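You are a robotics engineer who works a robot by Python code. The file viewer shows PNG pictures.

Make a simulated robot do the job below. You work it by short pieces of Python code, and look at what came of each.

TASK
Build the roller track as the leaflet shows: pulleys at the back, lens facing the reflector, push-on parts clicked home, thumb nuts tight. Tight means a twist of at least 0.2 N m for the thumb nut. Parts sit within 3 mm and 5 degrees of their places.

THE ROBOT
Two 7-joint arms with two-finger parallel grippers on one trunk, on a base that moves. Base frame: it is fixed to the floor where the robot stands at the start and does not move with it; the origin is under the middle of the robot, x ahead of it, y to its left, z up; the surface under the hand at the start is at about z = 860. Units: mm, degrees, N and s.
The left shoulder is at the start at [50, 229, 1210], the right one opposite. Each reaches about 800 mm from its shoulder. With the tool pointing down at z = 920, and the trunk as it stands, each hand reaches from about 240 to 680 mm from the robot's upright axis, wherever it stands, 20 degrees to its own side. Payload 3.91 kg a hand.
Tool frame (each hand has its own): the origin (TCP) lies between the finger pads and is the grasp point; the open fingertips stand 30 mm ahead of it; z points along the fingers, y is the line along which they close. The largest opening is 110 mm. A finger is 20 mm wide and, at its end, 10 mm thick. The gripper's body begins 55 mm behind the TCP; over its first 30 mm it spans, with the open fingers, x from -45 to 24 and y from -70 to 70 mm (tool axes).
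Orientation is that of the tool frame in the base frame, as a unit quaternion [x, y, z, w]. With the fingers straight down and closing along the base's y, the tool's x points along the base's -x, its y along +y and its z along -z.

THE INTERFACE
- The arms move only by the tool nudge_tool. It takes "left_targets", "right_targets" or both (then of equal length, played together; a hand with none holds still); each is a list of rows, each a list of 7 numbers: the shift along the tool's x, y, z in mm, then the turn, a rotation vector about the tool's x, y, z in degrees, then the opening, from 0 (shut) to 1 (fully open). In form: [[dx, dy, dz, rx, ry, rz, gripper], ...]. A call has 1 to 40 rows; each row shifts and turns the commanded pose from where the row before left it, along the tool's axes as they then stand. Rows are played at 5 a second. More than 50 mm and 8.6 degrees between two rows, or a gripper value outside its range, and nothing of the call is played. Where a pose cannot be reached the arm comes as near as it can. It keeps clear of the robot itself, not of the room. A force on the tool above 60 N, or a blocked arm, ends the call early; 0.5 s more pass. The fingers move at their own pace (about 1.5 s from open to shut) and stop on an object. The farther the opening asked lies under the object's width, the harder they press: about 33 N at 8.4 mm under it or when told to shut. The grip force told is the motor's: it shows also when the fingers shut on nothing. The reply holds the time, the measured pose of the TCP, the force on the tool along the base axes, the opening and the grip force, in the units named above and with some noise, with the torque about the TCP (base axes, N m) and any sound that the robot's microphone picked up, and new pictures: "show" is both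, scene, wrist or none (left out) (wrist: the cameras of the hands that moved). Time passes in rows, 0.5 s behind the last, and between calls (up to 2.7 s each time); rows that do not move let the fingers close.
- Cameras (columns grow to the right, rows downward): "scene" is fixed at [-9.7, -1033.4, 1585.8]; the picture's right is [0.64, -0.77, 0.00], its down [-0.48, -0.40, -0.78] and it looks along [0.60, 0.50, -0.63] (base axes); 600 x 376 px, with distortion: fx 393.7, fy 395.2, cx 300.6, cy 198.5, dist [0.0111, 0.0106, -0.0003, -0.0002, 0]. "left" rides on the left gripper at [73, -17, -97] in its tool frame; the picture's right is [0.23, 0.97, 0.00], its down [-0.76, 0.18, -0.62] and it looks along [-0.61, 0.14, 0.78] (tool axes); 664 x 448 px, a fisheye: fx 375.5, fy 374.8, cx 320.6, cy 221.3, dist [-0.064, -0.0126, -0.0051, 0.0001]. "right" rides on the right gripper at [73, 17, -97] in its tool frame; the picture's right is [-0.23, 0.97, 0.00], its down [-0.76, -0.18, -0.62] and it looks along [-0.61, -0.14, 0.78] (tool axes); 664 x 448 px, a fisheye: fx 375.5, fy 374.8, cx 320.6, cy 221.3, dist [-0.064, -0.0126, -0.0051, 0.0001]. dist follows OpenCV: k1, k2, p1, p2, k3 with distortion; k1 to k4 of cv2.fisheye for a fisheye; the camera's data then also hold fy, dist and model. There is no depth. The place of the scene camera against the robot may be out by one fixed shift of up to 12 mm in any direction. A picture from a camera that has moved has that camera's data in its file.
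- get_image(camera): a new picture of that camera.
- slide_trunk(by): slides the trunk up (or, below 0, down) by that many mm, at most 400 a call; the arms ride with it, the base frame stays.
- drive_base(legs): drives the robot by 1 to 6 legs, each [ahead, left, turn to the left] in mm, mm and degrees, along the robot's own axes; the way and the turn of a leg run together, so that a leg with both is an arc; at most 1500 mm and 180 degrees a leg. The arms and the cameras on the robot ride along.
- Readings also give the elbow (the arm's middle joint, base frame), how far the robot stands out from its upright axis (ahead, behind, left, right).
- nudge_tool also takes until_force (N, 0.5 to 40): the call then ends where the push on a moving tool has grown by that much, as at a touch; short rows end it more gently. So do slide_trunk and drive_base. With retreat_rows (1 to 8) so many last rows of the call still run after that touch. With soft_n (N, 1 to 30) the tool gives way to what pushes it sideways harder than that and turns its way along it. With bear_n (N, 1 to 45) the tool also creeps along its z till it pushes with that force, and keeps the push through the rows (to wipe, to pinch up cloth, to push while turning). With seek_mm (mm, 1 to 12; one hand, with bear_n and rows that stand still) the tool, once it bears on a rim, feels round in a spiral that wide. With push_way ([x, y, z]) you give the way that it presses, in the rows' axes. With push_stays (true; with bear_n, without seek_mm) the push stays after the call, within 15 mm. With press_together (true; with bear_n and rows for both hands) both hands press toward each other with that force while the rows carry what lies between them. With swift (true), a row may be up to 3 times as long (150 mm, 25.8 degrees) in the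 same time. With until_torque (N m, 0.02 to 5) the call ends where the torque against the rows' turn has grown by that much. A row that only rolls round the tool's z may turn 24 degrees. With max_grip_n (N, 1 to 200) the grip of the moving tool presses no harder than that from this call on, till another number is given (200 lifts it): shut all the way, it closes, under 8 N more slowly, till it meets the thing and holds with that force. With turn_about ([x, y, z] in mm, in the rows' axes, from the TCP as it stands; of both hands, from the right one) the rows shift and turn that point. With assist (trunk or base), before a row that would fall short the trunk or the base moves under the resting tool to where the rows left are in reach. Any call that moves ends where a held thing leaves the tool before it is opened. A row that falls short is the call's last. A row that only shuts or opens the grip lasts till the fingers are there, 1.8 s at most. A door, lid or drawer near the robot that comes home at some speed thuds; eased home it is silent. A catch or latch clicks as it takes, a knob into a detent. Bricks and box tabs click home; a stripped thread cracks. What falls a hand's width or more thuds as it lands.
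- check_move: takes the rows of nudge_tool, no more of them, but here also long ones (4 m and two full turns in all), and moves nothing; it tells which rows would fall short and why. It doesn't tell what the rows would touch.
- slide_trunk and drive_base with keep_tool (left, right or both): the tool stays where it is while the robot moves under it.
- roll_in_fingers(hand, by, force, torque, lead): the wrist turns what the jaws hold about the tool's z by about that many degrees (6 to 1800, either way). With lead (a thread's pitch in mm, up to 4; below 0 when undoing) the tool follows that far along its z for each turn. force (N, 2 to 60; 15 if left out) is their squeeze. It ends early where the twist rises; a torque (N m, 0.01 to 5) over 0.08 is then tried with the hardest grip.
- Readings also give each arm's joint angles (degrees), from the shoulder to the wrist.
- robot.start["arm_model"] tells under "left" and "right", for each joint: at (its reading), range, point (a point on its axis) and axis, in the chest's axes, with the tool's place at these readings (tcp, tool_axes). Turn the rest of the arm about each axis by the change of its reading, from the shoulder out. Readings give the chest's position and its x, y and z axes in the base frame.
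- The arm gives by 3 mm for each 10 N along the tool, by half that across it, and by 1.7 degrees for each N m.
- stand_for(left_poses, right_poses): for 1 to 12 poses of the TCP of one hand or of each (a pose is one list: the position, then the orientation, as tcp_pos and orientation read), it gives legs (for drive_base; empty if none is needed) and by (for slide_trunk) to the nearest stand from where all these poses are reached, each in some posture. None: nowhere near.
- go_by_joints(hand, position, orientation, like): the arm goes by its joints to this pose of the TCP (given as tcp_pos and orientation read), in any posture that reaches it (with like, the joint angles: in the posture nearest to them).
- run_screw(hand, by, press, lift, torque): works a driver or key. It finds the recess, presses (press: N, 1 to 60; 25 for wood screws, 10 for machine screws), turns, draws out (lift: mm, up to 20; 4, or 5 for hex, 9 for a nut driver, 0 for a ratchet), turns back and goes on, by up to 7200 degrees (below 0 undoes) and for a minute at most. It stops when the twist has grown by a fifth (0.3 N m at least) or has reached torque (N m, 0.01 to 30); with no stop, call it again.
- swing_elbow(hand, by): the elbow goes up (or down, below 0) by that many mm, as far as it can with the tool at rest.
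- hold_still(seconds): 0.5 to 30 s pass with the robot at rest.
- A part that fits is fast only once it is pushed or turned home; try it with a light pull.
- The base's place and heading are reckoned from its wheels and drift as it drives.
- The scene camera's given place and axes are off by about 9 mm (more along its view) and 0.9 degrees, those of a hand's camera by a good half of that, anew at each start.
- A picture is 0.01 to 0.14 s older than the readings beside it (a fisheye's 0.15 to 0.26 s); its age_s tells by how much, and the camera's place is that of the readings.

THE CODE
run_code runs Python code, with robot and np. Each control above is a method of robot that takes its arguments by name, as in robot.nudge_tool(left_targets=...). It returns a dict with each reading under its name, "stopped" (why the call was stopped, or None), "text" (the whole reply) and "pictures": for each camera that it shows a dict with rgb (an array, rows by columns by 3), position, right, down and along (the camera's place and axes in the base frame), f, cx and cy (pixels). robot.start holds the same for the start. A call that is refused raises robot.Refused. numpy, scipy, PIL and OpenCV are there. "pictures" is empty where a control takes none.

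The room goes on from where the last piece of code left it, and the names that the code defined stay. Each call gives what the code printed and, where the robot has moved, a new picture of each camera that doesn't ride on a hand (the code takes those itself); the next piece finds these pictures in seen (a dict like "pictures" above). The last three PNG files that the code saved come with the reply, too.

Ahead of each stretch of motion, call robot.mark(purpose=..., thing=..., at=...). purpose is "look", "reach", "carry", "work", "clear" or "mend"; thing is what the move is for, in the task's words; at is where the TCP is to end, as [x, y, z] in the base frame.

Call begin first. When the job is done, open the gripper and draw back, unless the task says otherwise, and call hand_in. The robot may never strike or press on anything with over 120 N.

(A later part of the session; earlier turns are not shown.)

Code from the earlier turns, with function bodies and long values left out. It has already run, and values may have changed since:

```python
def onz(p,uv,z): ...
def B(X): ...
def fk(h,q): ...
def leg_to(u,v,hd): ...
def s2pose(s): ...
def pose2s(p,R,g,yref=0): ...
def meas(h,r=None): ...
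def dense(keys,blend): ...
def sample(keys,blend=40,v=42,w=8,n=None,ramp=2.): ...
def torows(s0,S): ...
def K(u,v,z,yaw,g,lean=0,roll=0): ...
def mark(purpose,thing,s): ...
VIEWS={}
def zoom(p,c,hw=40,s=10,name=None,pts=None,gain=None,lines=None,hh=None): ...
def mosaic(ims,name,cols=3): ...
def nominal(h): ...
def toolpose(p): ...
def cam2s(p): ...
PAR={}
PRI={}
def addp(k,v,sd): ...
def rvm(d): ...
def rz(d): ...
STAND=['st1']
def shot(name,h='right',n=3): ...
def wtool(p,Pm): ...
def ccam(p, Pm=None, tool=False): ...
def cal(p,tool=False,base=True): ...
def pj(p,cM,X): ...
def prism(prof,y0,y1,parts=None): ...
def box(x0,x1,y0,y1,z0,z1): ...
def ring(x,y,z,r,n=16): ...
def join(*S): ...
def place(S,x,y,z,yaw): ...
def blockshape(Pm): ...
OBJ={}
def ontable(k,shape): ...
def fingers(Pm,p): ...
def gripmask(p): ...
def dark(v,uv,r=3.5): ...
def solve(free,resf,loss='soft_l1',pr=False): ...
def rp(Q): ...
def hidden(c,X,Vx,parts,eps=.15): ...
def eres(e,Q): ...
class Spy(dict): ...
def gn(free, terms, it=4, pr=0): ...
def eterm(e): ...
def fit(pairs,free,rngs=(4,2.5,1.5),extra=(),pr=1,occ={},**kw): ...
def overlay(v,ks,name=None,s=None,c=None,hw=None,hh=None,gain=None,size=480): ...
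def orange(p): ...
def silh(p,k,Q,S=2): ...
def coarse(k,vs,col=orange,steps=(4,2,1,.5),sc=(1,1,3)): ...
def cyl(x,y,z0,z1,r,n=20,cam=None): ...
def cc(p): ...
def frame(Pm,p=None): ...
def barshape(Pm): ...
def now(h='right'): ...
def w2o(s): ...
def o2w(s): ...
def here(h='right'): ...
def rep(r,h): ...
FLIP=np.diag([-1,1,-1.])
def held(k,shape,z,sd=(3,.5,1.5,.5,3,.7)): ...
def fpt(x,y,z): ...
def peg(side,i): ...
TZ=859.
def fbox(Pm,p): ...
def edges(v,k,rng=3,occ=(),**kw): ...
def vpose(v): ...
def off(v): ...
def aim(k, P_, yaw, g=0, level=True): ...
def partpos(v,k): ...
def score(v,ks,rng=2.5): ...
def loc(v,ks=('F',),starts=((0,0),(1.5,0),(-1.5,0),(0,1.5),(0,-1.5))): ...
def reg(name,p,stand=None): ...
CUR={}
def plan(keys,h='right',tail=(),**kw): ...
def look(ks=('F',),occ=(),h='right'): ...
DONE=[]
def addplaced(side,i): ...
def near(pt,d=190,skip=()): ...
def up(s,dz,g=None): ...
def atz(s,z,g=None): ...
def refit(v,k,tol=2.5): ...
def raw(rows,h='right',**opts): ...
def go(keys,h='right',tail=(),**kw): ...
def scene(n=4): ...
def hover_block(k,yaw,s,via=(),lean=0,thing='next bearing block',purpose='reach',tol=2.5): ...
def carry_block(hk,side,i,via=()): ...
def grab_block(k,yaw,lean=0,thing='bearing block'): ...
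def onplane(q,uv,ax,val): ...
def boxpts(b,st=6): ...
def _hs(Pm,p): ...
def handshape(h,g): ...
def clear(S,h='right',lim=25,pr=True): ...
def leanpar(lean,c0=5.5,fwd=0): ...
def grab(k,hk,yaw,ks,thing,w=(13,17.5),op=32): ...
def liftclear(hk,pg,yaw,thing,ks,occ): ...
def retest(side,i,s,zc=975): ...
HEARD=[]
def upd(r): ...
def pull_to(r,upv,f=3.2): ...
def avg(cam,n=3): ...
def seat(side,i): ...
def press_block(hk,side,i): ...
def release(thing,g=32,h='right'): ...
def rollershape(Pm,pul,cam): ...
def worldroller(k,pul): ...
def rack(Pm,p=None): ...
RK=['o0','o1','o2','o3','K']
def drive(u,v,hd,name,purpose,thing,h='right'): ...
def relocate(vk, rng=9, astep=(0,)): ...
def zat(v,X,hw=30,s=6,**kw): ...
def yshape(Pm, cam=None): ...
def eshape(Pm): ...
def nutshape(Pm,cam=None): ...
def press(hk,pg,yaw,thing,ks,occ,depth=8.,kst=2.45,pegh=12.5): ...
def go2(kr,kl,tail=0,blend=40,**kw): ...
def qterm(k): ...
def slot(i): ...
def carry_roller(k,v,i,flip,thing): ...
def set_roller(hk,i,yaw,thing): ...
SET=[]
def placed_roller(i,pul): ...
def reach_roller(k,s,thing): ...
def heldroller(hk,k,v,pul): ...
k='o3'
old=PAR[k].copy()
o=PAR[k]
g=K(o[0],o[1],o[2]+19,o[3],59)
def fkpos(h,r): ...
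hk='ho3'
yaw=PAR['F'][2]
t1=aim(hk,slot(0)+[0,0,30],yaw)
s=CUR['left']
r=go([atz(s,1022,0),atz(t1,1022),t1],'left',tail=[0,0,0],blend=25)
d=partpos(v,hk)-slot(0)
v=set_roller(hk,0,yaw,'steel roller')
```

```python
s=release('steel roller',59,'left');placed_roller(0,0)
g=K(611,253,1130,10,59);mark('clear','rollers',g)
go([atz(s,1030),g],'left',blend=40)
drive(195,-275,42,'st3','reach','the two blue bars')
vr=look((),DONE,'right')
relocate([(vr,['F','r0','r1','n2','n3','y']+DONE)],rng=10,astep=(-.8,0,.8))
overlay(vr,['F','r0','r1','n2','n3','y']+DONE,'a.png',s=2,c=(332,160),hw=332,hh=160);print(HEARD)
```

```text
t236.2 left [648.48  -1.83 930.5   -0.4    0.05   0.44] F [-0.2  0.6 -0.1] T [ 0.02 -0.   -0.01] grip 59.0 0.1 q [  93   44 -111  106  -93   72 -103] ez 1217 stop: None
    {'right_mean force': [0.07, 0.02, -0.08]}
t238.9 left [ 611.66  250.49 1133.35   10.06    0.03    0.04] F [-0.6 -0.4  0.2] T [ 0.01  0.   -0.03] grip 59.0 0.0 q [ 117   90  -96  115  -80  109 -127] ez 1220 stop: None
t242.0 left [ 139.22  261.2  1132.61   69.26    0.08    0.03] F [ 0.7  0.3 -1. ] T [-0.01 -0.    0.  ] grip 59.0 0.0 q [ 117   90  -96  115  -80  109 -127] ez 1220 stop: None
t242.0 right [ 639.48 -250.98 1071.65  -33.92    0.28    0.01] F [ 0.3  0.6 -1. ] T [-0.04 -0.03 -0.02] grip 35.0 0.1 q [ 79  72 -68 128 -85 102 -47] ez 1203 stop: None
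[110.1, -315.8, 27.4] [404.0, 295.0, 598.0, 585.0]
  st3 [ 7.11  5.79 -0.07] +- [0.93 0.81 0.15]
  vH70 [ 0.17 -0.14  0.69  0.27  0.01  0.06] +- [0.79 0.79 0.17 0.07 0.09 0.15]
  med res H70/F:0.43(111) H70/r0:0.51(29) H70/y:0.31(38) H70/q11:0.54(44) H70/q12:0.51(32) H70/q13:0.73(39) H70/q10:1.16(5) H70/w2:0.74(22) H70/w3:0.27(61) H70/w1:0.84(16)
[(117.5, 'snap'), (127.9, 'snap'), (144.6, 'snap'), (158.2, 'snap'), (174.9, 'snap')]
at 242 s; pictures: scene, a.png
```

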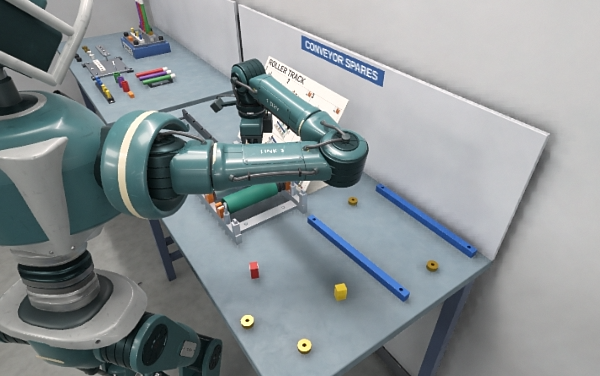

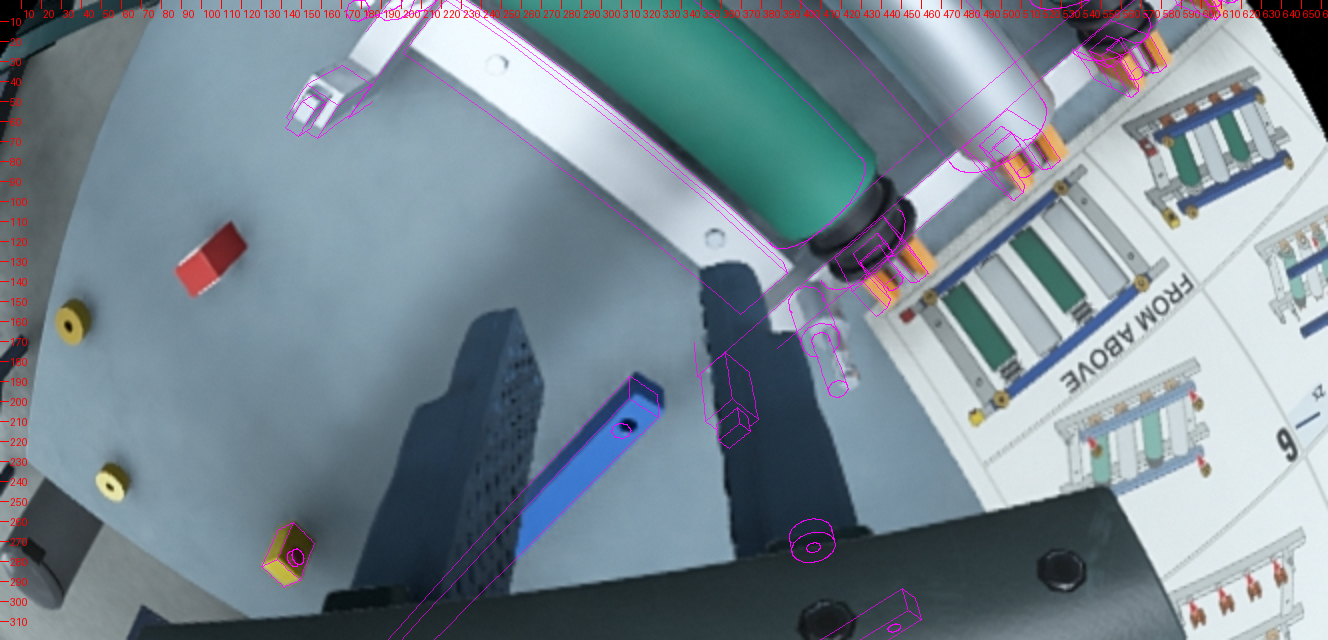

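```python
def ptinit(v,pts):
    p=VIEWS[v];PAR['v'+v]=np.zeros(6)
    gn([STAND[0]],[((lambda Q,X=X,uv=uv:(pj(p,ccam(p,Q),np.array([X],float))[0]-uv)/10),100.) for X,uv in pts],6,1);p.pop('cc',None)
def barhole(k,sg): b=PAR[k];return np.r_[b[:2]+sg*150*np.array([np.cos(np.radians(b[2])),np.sin(np.radians(b[2]))]),TZ+19]
ptinit(vr,[([*PAR['n0'],TZ+14.3],dark(vr,(33.5,163))),([*PAR['n1'],TZ+14.3],dark(vr,(54.5,243))),(barhole('r0',-1),dark(vr,(313.5,213),6))])
ks=['F','r0','n0','n1','y','e']+DONE
fit([(vr,k) for k in ks],['st3','v'+vr],(3,2,1.5),pr=2);CUR['right']=vpose(vr)
fit([(vr,k) for k in SET],SET,(2,1.5))
overlay(vr,ks,'a.png',s=2,c=(332,160),hw=332,hh=160)
zoom(VIEWS[vr],(490,90),100,6,'b.png',hh=90)
mosaic([zat('H3',[1012,-735,859],40,6),zat('H12',[1016,-560,859],40,6),zat('H13',[1016,-560,859],40,6),zat('H17',[1016,-330,859],40,6),zat('H22',[1016,-300,859],40,6),zat('H4',[1016,-700,859],40,6)],'c.png')
```

```text
st3 [5.23 0.5  0.13] +- [1.78 0.89 0.24]
  st3 [ 6.34 -0.02 -0.03] +- [0.89 0.8  0.15]
  vH70 [ 0.15 -0.28 -0.44 -0.04 -0.06  0.06] +- [0.79 0.79 0.1  0.03 0.06 0.15]
  med res H70/F:0.29(226) H70/r0:0.23(48) H70/n0:0.21(25) H70/n1:0.18(19) H70/y:0.21(38) H70/e:0.46(75) H70/q11:0.11(51) H70/q12:0.16(47) H70/q13:0.22(54) H70/q10:0.16(4) H70/w2:0.69(42) H70/w3:0.39(88) H70/w1:0.32(19)
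  w2 [ 645.3  -149.24  909.45   -0.29] +- [0.49 0.27 0.8  0.22]
  w3 [ 645.73 -224.46  910.43   -0.2 ] +- [0.35 0.11 0.63 0.1 ]
  w1 [646.26 -74.54 909.88  -0.29] +- [0.5  0.57 0.81 0.27]
  w0 [646.64   0.33 909.84  -0.31] +- [1.  1.  1.  0.3]
  med res H70/w2:0.20(41) H70/w3:0.14(89) H70/w1:0.32(19)
at 242 s; pictures: a.png, b.png, c.png
```

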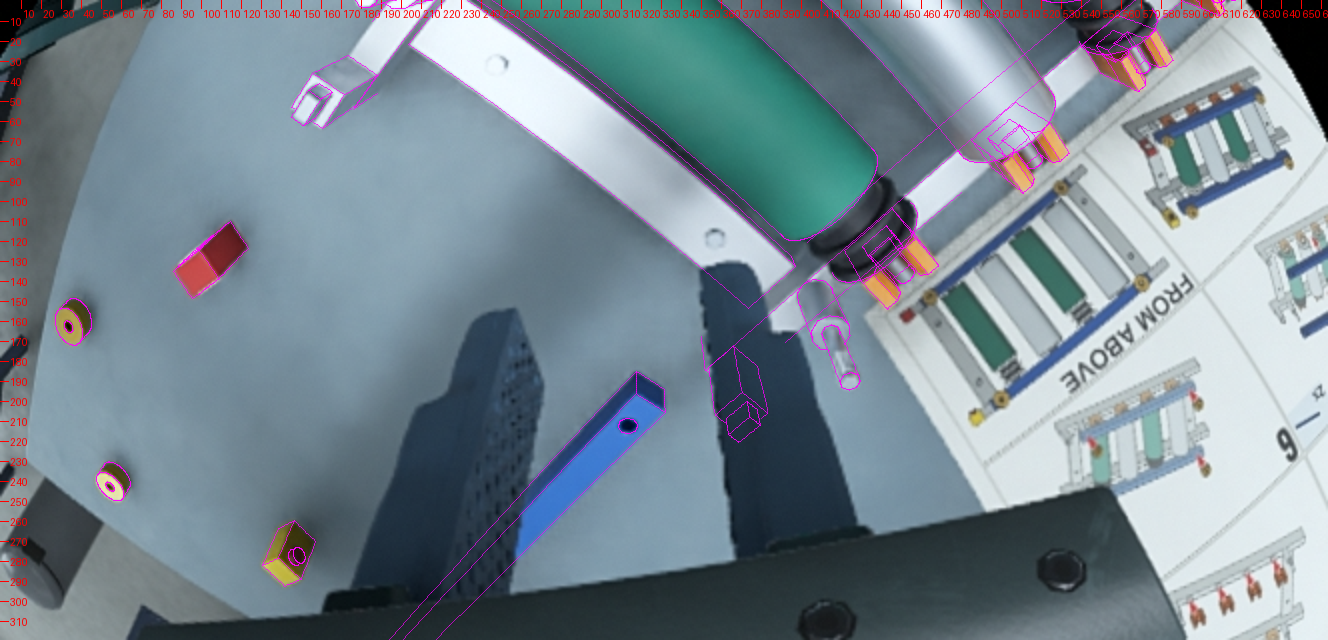

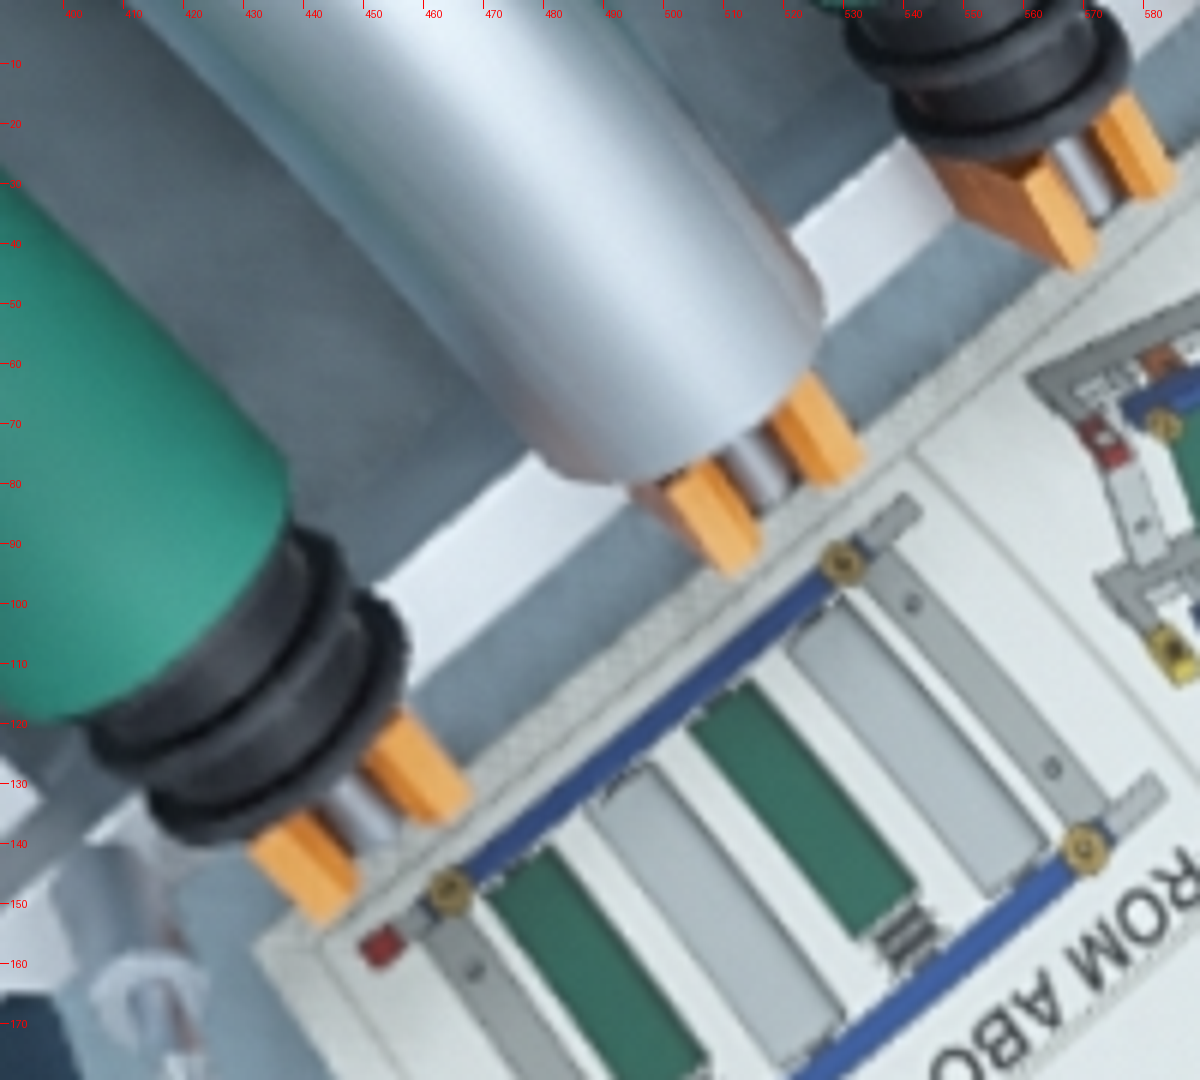

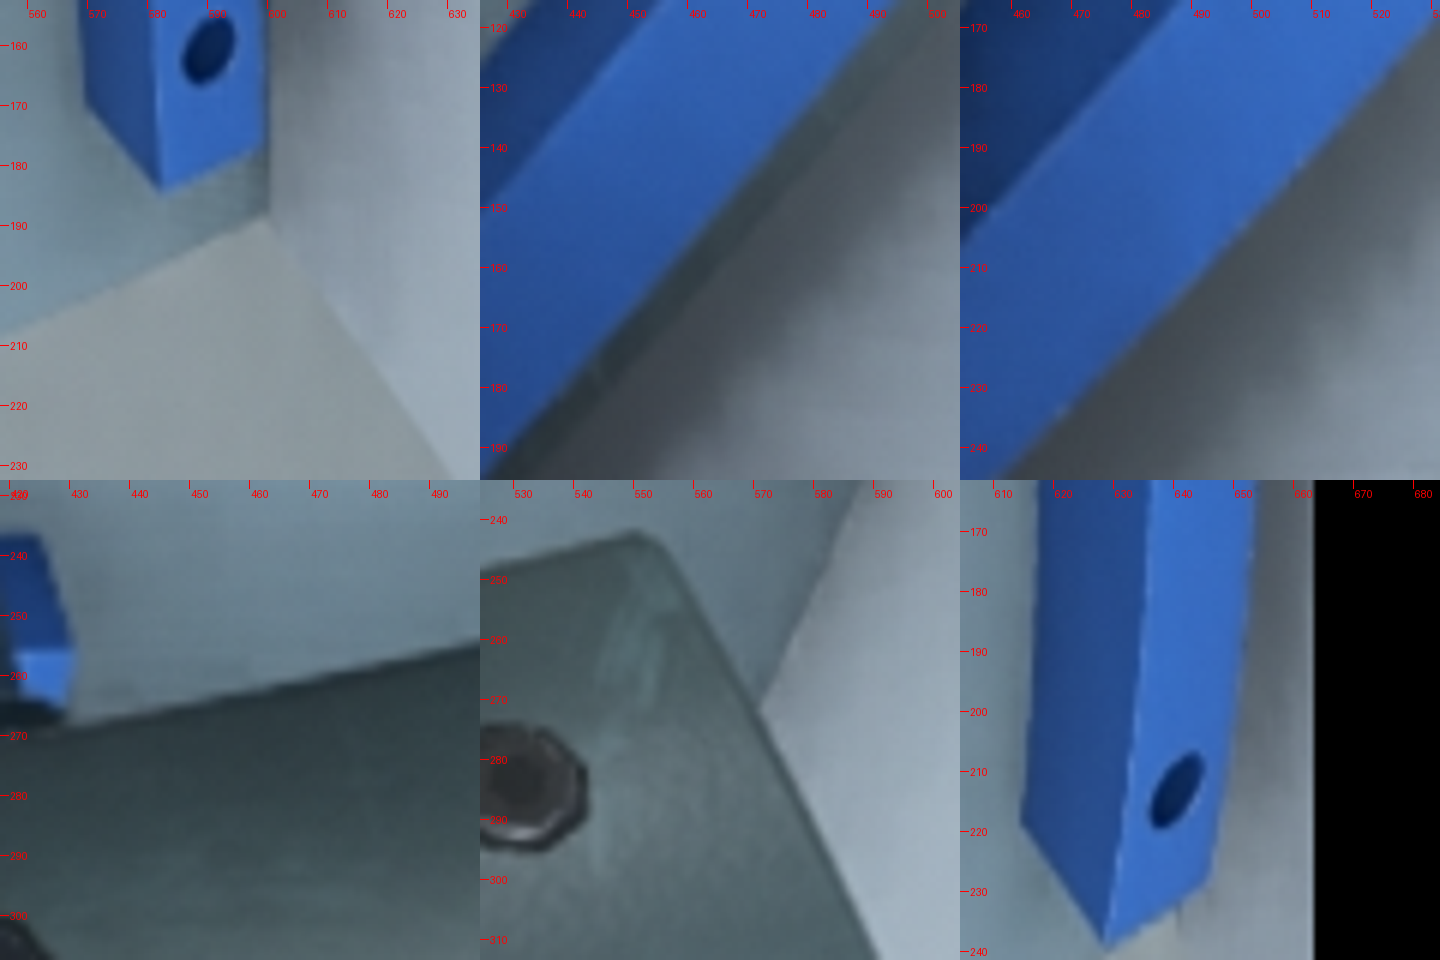

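```python
print('wall',onz(cal('H3',base=False),[[600,188]],TZ),onz(cal('H12',base=False),[[453,175],[487,135]],TZ),onz(cal('H22',base=False),[[571,270],[586,237]],TZ))
print('finger',onplane(cal('R3',tool=True),[[369,130],[377,128],[386,126.5],[394,130],[400,140],[407,160],[420,162],[433,190],[447,220],[460,255]],0,10)-[0,25,0])
BVS=['R1','R2','R3','R7','R8','H3','H4','H7','H8','H12','H13','H17','H18','H22','H39','H40','H43','H70']
fit([(vv,k) for vv in BVS for k in ('r0','r1')],['r0','r1','rdim'],(2,1.5),pr=0);print(PAR['r0'],PAR['r1'],PAR['rdim'])
b=PAR['r0'];g=K(b[0],b[1],TZ+34,b[2],34);mark('reach','near blue bar',g)
ks=[up(g,130),up(g,85)];clear(sample([CUR['right']]+ks))
go(ks,tail=[34,34]);LS=['r0','r1','n1','n2','n3','y','e'];v=look(LS);refit(v,'r0')
overlay(v,LS,'a.png',s=2,c=(332,160),hw=332,hh=160);
```

```text
wall [[1016.12 -730.67  859.  ]] [[1017.35 -574.57  859.  ]
 [1016.77 -541.02  859.  ]] [[1019.01 -295.65  859.  ]
 [1019.32 -271.01  859.  ]]
finger [[ 10.     0.94  28.9 ]
 [ 10.     4.08  29.39]
 [ 10.     7.55  29.31]
 [ 10.     9.93  25.15]
 [ 10.    10.58  16.52]
 [ 10.    10.26   2.37]
 [ 10.    13.96  -0.15]
 [ 10.    14.22 -15.79]
 [ 10.    14.64 -29.21]
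 [ 10.    14.52 -41.78]]
[ 749.71 -524.85  -86.6 ] [ 990.92 -530.79  -89.82] [167.7   17.82  19.55 149.84   4.58]
{}
t244.5 right [ 748.71 -522.43  977.95  -86.46   -0.03    0.03] F [0.1 0.  0.8] T [-0.02 -0.01  0.  ] grip 35.0 0.1 q [ 71 112 -86 110 -88  75 -53] ez 1245 stop: None
    {'right_mean force': [0.5, -0.45, -0.06]}
H71 pose [ 748.11 -525.57  977.45  -86.57    0.07   -0.02] off [ 0.6   3.14  0.5   0.11 -0.11  0.05] r0:0.21(33) r1:0.15(50) n1:0.15(33) n3:0.15(29) y:0.24(45) e:0.18(47)
  r0 [ 749.67 -524.44  -86.54] d [-0.05  0.4   0.06] res 0.20(35)
at 244 s; pictures: scene, a.png
```

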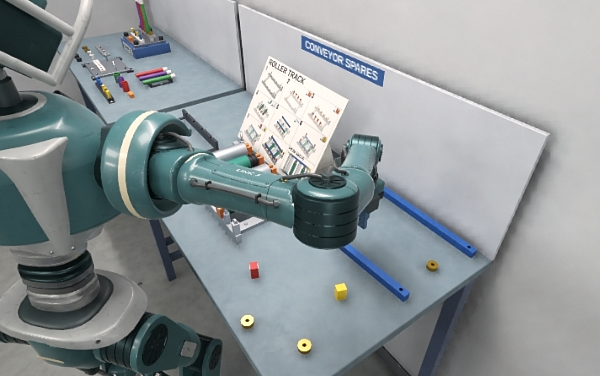

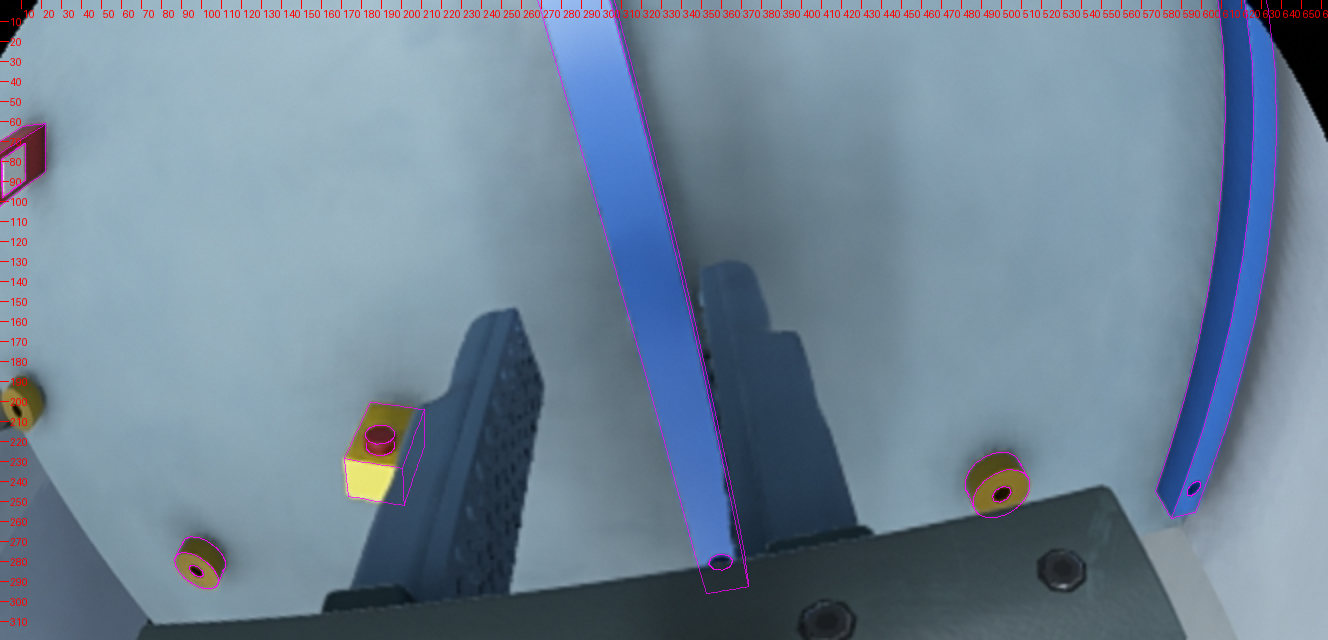

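```python
PAR['r0'][:]=[749.7,-524.75,-86.58]
def restand(vs):
    d=np.mean([PAR['v'+v][:2] for v in vs],0);PAR[STAND[0]]=PAR[STAND[0]]+[*d,0]
    for vv,p in VIEWS.items():
        if p['stand']==STAND[0] and p['h']!='scene': PAR['v'+vv]=PAR['v'+vv]-[*d,0,0,0,0]
restand([v]);print(PAR['st3'])
b=PAR['r0'];g=K(b[0],b[1],TZ+34,b[2],34)
go([up(g,30),g],v=25,tail=[34,34]);v=look(LS);print('fk',fkpos('right',VIEWS['H71']['r'])-vpose('H71')[:3],fkpos('right',VIEWS[v]['r'])-vpose(v)[:3])
def heldbar(hk,k,v):
    t,Rt=wtool(VIEWS[v],PAR);x=Rt.T@(np.r_[PAR[k][:2],TZ]-t);print('  in tool',x);assert abs(x[1])<3 and x[2]>31.5
    held(hk,barshape,x[2]);addp(hk,[x[0],0,x[2],0,vpose(v)[4],0],[.01,.3,.5,.3,.3,.3])
hk='hr0';heldbar(hk,'r0',v)
r=raw([[0]*7]);assert 15<r['right_grip_width']<19.5;LS.remove('r0')
fy=-90+PAR['F'][2];STUD=PAR['tz'][0]+95.5
def barpos(side,z): p=fpt(side*104,0,0);p[2]=z;return p
t1=aim(hk,barpos(-1,STUD+10),fy);s=CUR['right'];mark('carry','blue bar to the front studs',t1)
r=go([atz(s,1015,0),K(680,-300,1025,-89,0),atz(t1,1025),t1],tail=[0,0,0],blend=30,v=36);assert r['right_grip_width']>15
v=look(['F']+DONE,[hk]+DONE);print(partpos(v,hk)-barpos(-1,STUD));overlay(v,[hk,'F']+DONE,'a.png',s=2,c=(332,160),hw=332,hh=160);
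```

```text
[ 5.75 -3.16 -0.03]
t246.1 right [ 751.45 -525.25  892.57  -86.46    0.05   -0.  ] F [ 0.   0.7 -0.5] T [-0.01  0.02 -0.01] grip 35.0 0.0 q [ 65 105 -96 105 -91  59 -52] ez 1236 stop: None
    {'right_mean force': [-0.05, -0.08, -0.19]}
H72 pose [ 751.97 -524.45  892.78  -86.54    0.04    0.02] off [-0.52 -0.8  -0.21  0.08  0.01 -0.02] r0:0.19(25) r1:0.08(2) y:0.17(14)
fk [ 1.77 -1.27  1.  ] [ 1.2  -0.72  0.34]
  in tool [-0.14 -2.3  33.77]
t246.9 right [ 751.35 -525.38  892.68  -86.47    0.06   -0.01] F [0.4 0.9 0.3] T [0.   0.02 0.  ] grip 17.1 32.8 q [ 65 105 -96 105 -91  59 -52] ez 1236 stop: None
    {'right_mean force': [-0.01, -0.16, 0.29]}
t251.4 right [ 541.38 -113.13 1000.18  -90.16    0.04   -0.09] F [-0.3 -0.3 -1.4] T [ 0.01 -0.01  0.01] grip 17.1 32.7 q [ 75  37 -78 119 -99  98  33] ez 1148 stop: None
    {'right_mean force': [0.07, -0.34, -1.94]}
 held hr0 [-0.14 -0.06 33.84 -0.09  0.07 -0.16] res 0.17(17)
H73 pose [ 541.52 -110.21  998.99  -90.28    0.02   -0.04] off [-0.14 -2.91  1.19  0.12  0.02 -0.06] F:0.39(17) q11:0.28(21) q12:0.26(31) q13:0.30(34) q01:0.37(40) q02:0.45(3) w2:0.47(83) w3:0.30(56) w1:0.32(110)
[-0.59  1.24 10.8 ]
at 251 s; pictures: scene, a.png
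```

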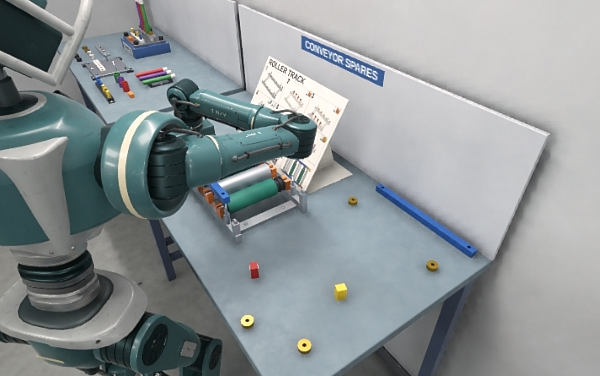

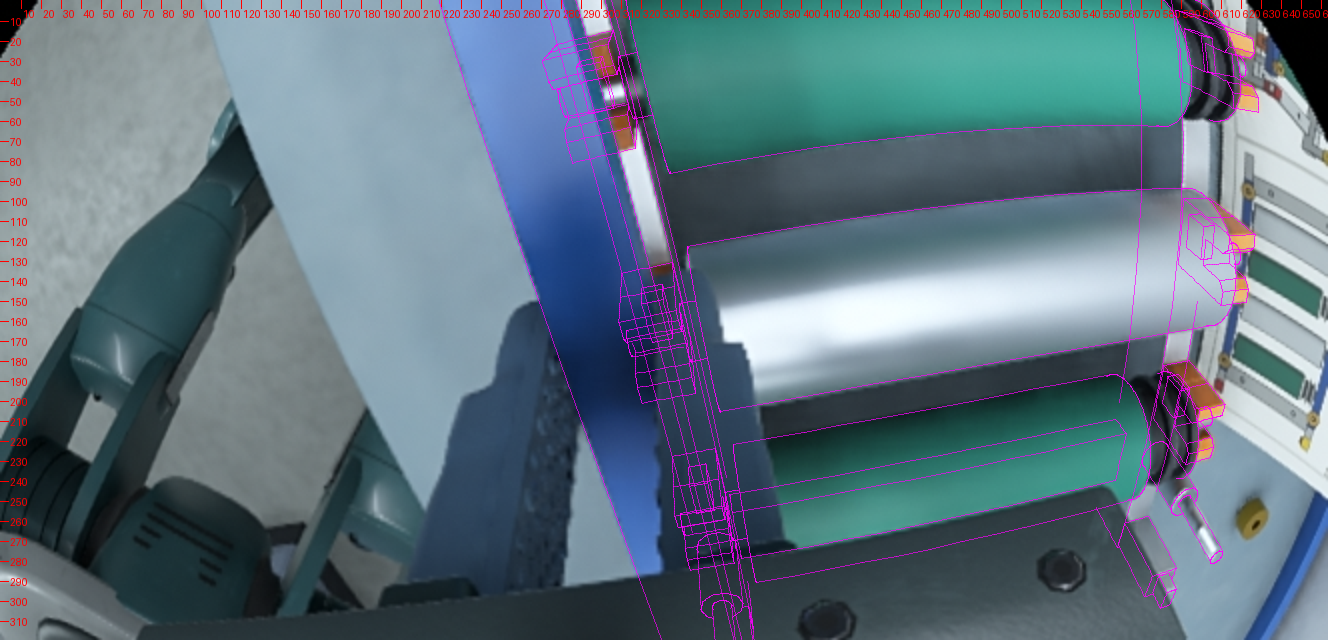

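```python
def subdiv(S,n):
    v,e,q=S;v=list(v);E=[]
    for i,j in e:
        if np.linalg.norm(v[i]-v[j])<100: E.append((i,j));continue
        ids=[i]
        for t in range(1,n): v.append(v[i]+(v[j]-v[i])*t/n);ids.append(len(v)-1)
        ids.append(j);E+=list(zip(ids[:-1],ids[1:]))
    return np.array(v),E,q
def finebar(hk):
    def f(Pm,p=None):
        S=subdiv(barshape(Pm),6);return S[0]@(rvm(Pm[hk][3:])@FLIP).T+Pm[hk][:3],S[1],S[2]
    OBJ[hk]=f
finebar(hk);fit([(v,hk)],[hk],(2,1.5))
def scenebar(v,hk,name='a.png'):
    t,Rt=wtool(VIEWS[v],PAR);S=OBJ[hk](PAR);Vw=S[0]@Rt.T+t
    addp('dbar',[0,0,0],[3,3,.3]);OBJ['dbar']=lambda Pm,p=None:(Vw+Pm['dbar'],[e for e in S[1] if max(Vw[e[0],1],Vw[e[1],1])<t[1]-100],S[2])
    sv=scene(6);fit([(sv,'dbar')],['dbar'],(2,1.5));overlay(sv,['dbar','F'],name,s=14,c=pj(VIEWS[sv],ccam(VIEWS[sv]),(t+[0,-145,-35])[None])[0],hw=30);return sv
scenebar(v,hk)
print(fkpos('right',VIEWS[v]['r'])-vpose(v)[:3])
```

```text
hr0 [-0.14  0.02 33.84 -0.17  0.1  -0.2 ] +- [0.01 0.08 0.33 0.18 0.27 0.08]
  med res H73/hr0:0.20(107)
  dbar [-0.02 -0.1  -0.  ] +- [0.49 1.27 0.3 ]
  med res S74/dbar:0.08(23)
[ 0.57 -1.84  0.66]
at 251 s; pictures: a.png
```

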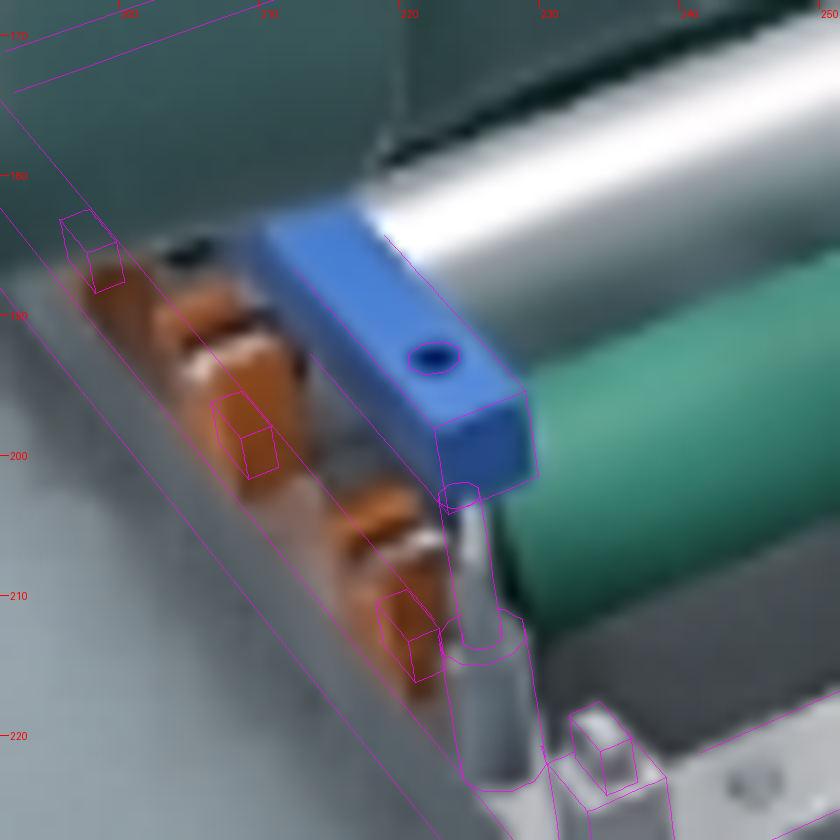

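```python
BARZ=920.5
def set_bar(hk,side):
    ts=aim(hk,barpos(side,BARZ),fy+PAR[hk][5]);mark('carry','blue bar down the %s studs'%('back' if side>0 else 'front'),ts)
    r=go([up(ts,STUD-BARZ+4),up(ts,-2)],v=3.2,blend=2,ramp=1.5,tail=[0,0],opts=dict(until_force=6))
    v=look(['F']+DONE,[hk]+DONE);d=partpos(v,hk)-barpos(side,BARZ);print('  seat offset',d);return v,d
v,d=set_bar(hk,-1);scenebar(v,hk)
```

```text
t253.8 right [ 542.84 -114.56  981.37  -90.63   -0.77   -0.14] F [ 1.1 -0.   1. ] T [ 0.14  0.02 -0.02] grip 17.1 33.1 q [  73   38  -79  119 -102   96   33] ez 1140 stop: stopped in row 9 (right hand): the force on the tool changed by as much as was asked; the commanded pose now lies on the row's line, as far along as the tool got
    {'stopped in row 9 (right hand)': "the force on the tool changed by as much as was asked; the commanded pose now lies on the row's line, as far along as the tool got"}
 held hr0 [-0.14  0.1  33.7  -0.24  0.24 -0.32] res 0.24(109)
H75 pose [ 542.9  -110.8   980.43  -90.74   -0.7    -0.27] off [-0.06 -3.75  0.94  0.11 -0.07  0.13] F:0.19(15) q11:0.26(5) q12:0.24(31) q13:0.14(17) q01:0.76(23) w2:0.36(83) w3:0.45(46) w1:0.22(100)
  seat offset [ 0.81  1.08 26.23]
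  dbar [-3.01 -4.7  -0.06] +- [0.53 1.61 0.3 ]
  med res S76/dbar:0.20(22)
at 254 s; pictures: scene, a.png
```

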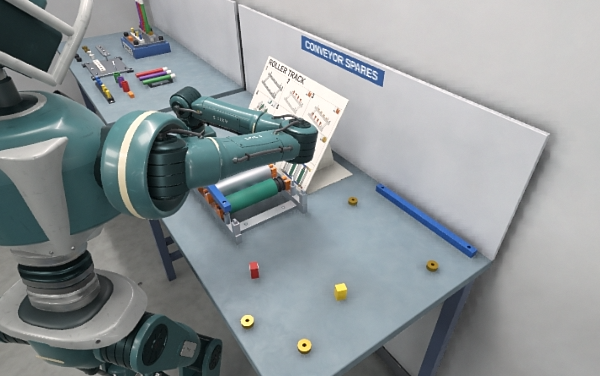

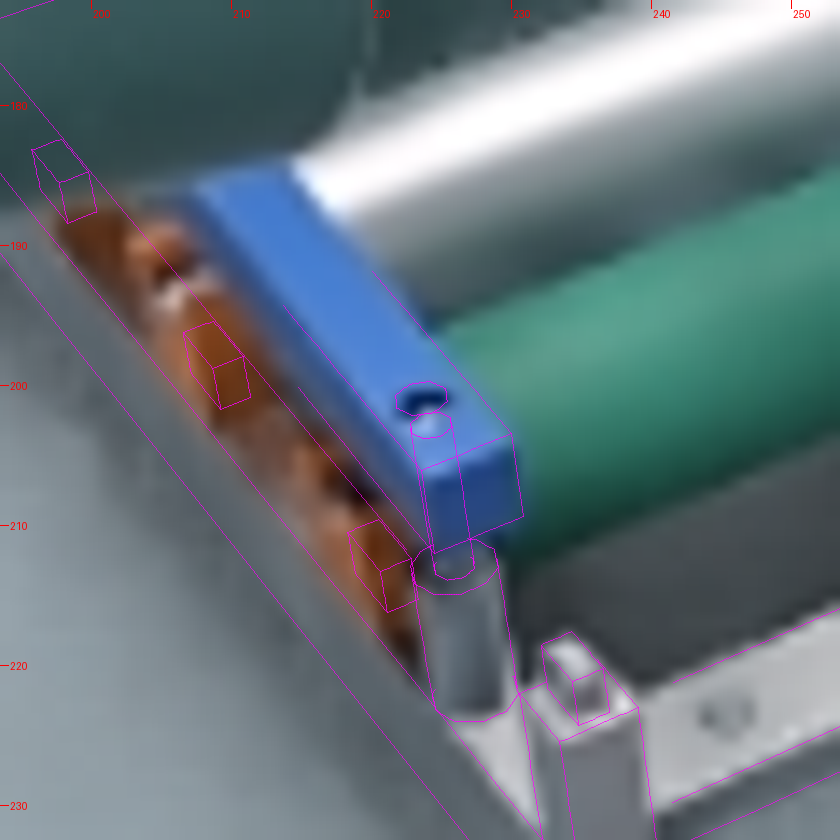

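```python
r=upd(robot.hold_still(seconds=.5));rep(r,'right')
PRI[hk][1][4]=3;PRI[hk][1][5]=1;PRI[hk][1][2]=.1
v=look(['F']+DONE,[hk]+DONE);fit([(v,hk)],[hk],(3,2,1.5))
def ends(v,hk,side):
    t,Rt=wtool(VIEWS[v],PAR);X=(np.array([[-150,0,0],[150,0,0.]])@(rvm(PAR[hk][3:])@FLIP).T+PAR[hk][:3])@Rt.T+t
    d=X-[np.r_[fpt(side*104,y,0)[:2],STUD] for y in (150,-150)];print('left end',d[0],'right end',d[1]);return d
ends(v,hk,-1);print(fkpos('right',VIEWS[v]['r'])-vpose(v)[:3])
overlay(v,[hk]+DONE,'b.png',s=3,c=(420,160),hw=240,hh=160);scenebar(v,hk)
```

```text
t254.3 right [ 541.51 -114.36  981.48  -90.63   -0.62    0.13] F [ 0.  -0.1  0.5] T [ 0.34 -0.03 -0.01] grip 17.1 33.3 q [  73   37  -80  119 -102   96   33] ez 1138 stop: None
    {'right_mean force': [-0.17, -0.79, 0.9]}
 held hr0 [-0.14  0.04 33.78 -0.16  1.09 -0.18] res 0.30(112)
H77 pose [ 542.63 -110.66  980.63  -90.79   -0.59    0.18] off [-1.13 -3.7   0.85  0.15 -0.03 -0.05] F:0.25(14) q11:0.27(6) q12:0.34(31) q13:0.21(20) q01:0.68(21) w2:0.31(83) w3:0.30(46) w1:0.21(100)
  hr0 [-0.14  0.02 33.77 -0.14  1.6  -0.1 ] +- [0.01 0.07 0.1  0.18 0.52 0.12]
  med res H77/hr0:0.25(113)
left end [ 1.71  1.04 -1.76] right end [ -0.24   1.28 -13.22]
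[-0.02 -2.5   1.14]
  dbar [-1.08 -2.06 -0.03] +- [0.52 1.31 0.3 ]
  med res S78/dbar:0.15(21)
at 254 s; pictures: scene, b.png, a.png
```

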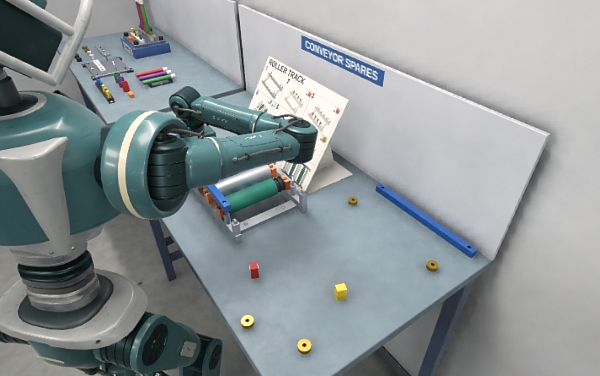

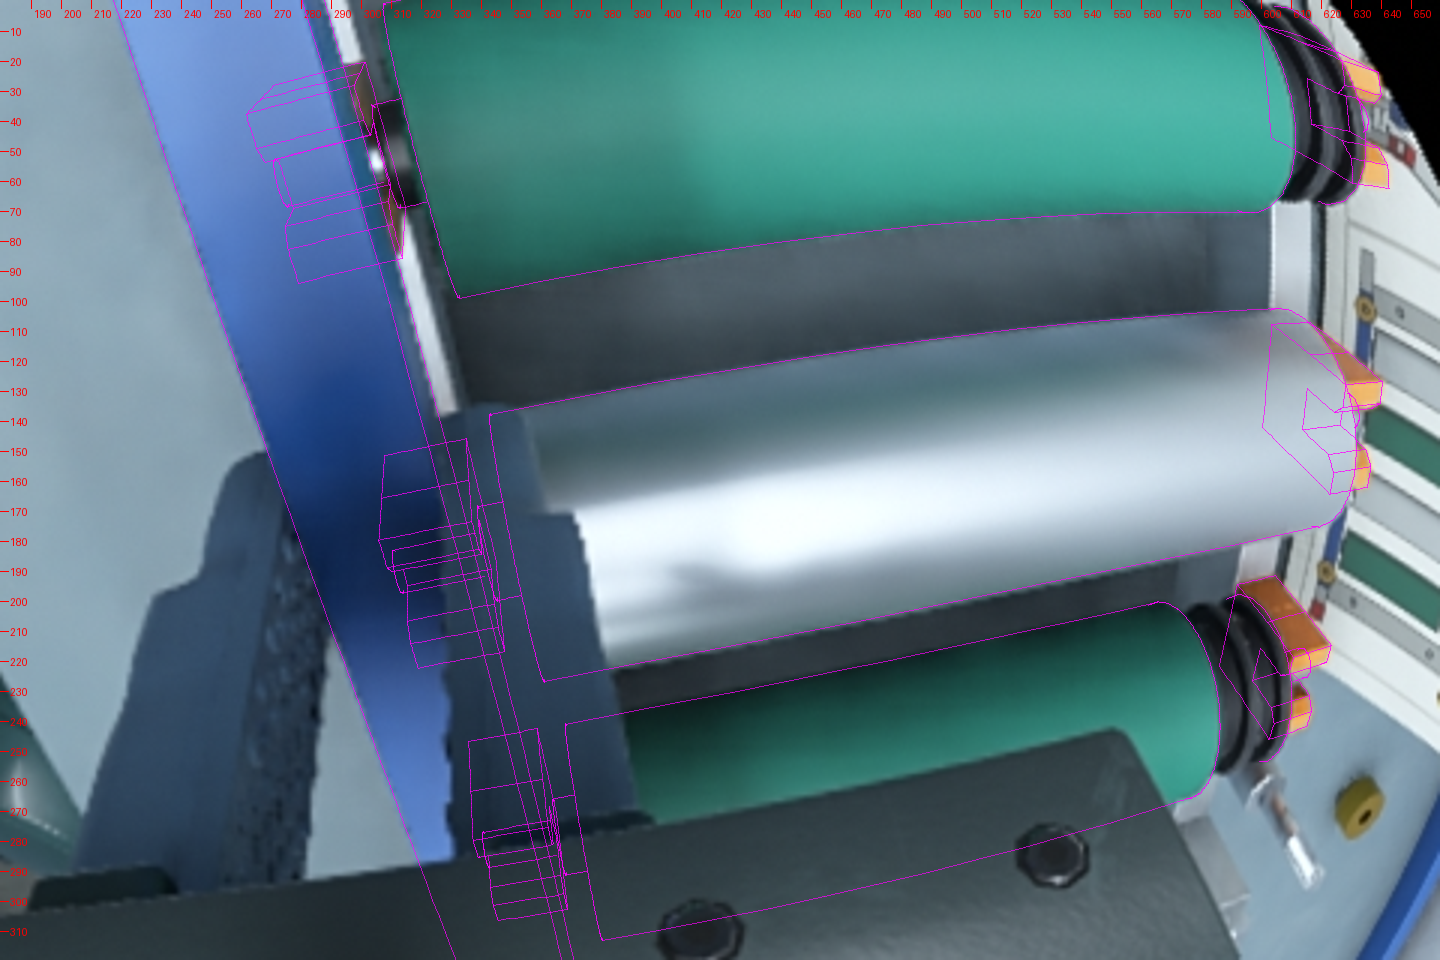

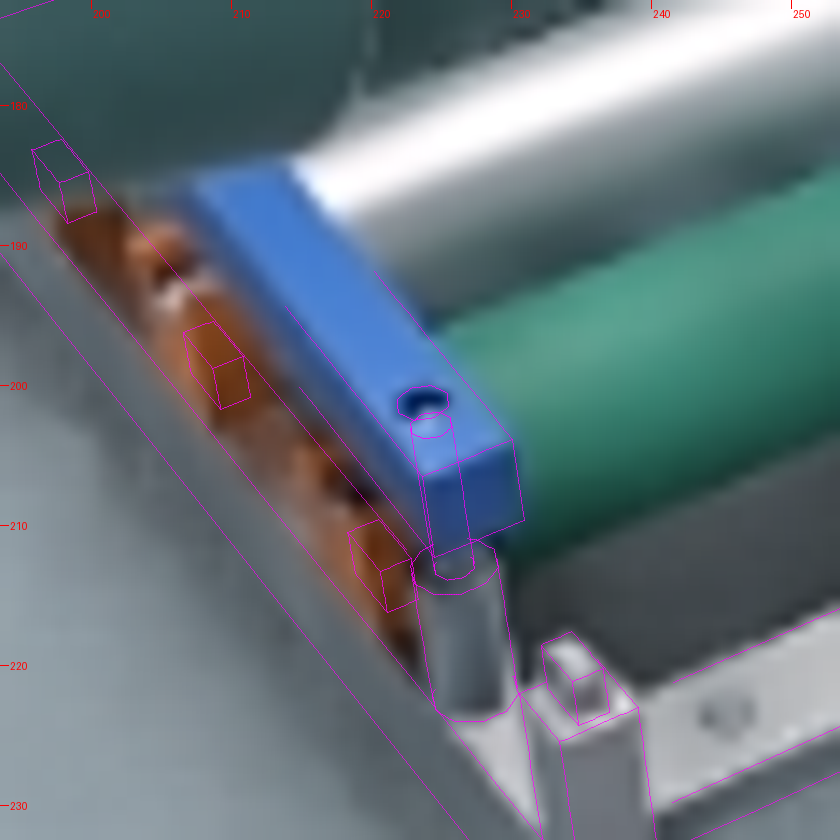

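```python
s=CUR['right'];t=s+[-.9,-.6,0,.5,0,0,0];mark('work','ease the blue bar onto the left stud',t)
r=go([t],n=2,tail=[0,0,0],opts=dict(until_force=10))
v=look(['F']+DONE,[hk]+DONE);fit([(v,hk)],[hk],(3,2,1.5));ends(v,hk,-1);
```

```text
t255.5 right [ 540.1  -113.71  980.33  -90.12    0.19    0.06] F [ 0.3 -0.  -0.7] T [0.01 0.01 0.  ] grip 17.1 32.8 q [  73   37  -80  119 -102   97   33] ez 1140 stop: None
    {'right_mean force': [0.31, -0.56, -1.02]}
 held hr0 [-0.14  0.02 33.77 -0.17  2.25  0.02] res 0.24(114)
H79 pose [ 541.19 -110.35  980.1   -90.24    0.27    0.31] off [-1.09 -3.35  0.23  0.11 -0.08 -0.26] F:0.14(10) q11:0.42(4) q12:0.30(30) q13:0.25(21) q01:0.51(32) w2:0.36(80) w3:0.24(45) w1:0.25(100)
  hr0 [-0.14  0.01 33.77 -0.14  2.43  0.06] +- [0.01 0.07 0.1  0.17 0.48 0.12]
  med res H79/hr0:0.23(114)
left end [-0.74  0.85 -2.35] right end [ -0.55   1.06 -13.68]
at 256 s; pictures: scene
```

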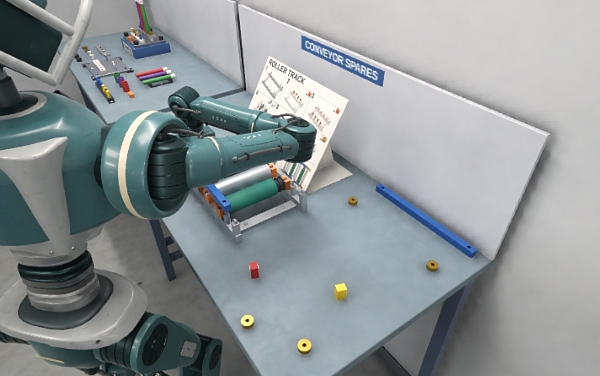

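```python
ts=aim(hk,barpos(-1,BARZ)+[-.2,.7,0],fy);mark('carry','blue bar down the front studs',ts)
r=go([up(ts,18),up(ts,-2)],v=3,blend=2,ramp=1.5,tail=[0,0],opts=dict(until_force=6))
v=look(['F']+DONE,[hk]+DONE);d=partpos(v,hk)-barpos(-1,BARZ);print('  seat offset',d);ends(v,hk,-1);scenebar(v,hk)
```

```text
t258.3 right [ 541.99 -113.78  956.86  -90.05    2.28   -0.3 ] F [ 0.8 -0.8  2.5] T [-0.01 -0.04 -0.01] grip 17.1 33.4 q [  71   36  -82  116 -104   96   31] ez 1126 stop: None
    {'right_mean force': [-0.03, -0.49, 2.3]}
 held hr0 [-0.14  0.05 33.77 -0.11  1.25 -0.07] res 0.26(112)
H80 pose [ 542.68 -112.96  955.73  -89.62    2.63   -0.69] off [-0.69 -0.83  1.13 -0.43 -0.35  0.39] F:0.19(9) q12:0.49(21) q13:0.35(10) q01:0.58(11) w2:0.56(36) w3:0.92(35) w1:0.20(40)
  seat offset [ 0.3  -3.04  1.51]
left end [ -1.66  -3.09 -35.95] right end [  2.26  -3.   -28.72]
  dbar [-3.99 -2.13 -0.04] +- [0.64 1.34 0.3 ]
  med res S81/dbar:0.20(18)
at 258 s; pictures: scene, a.png
```

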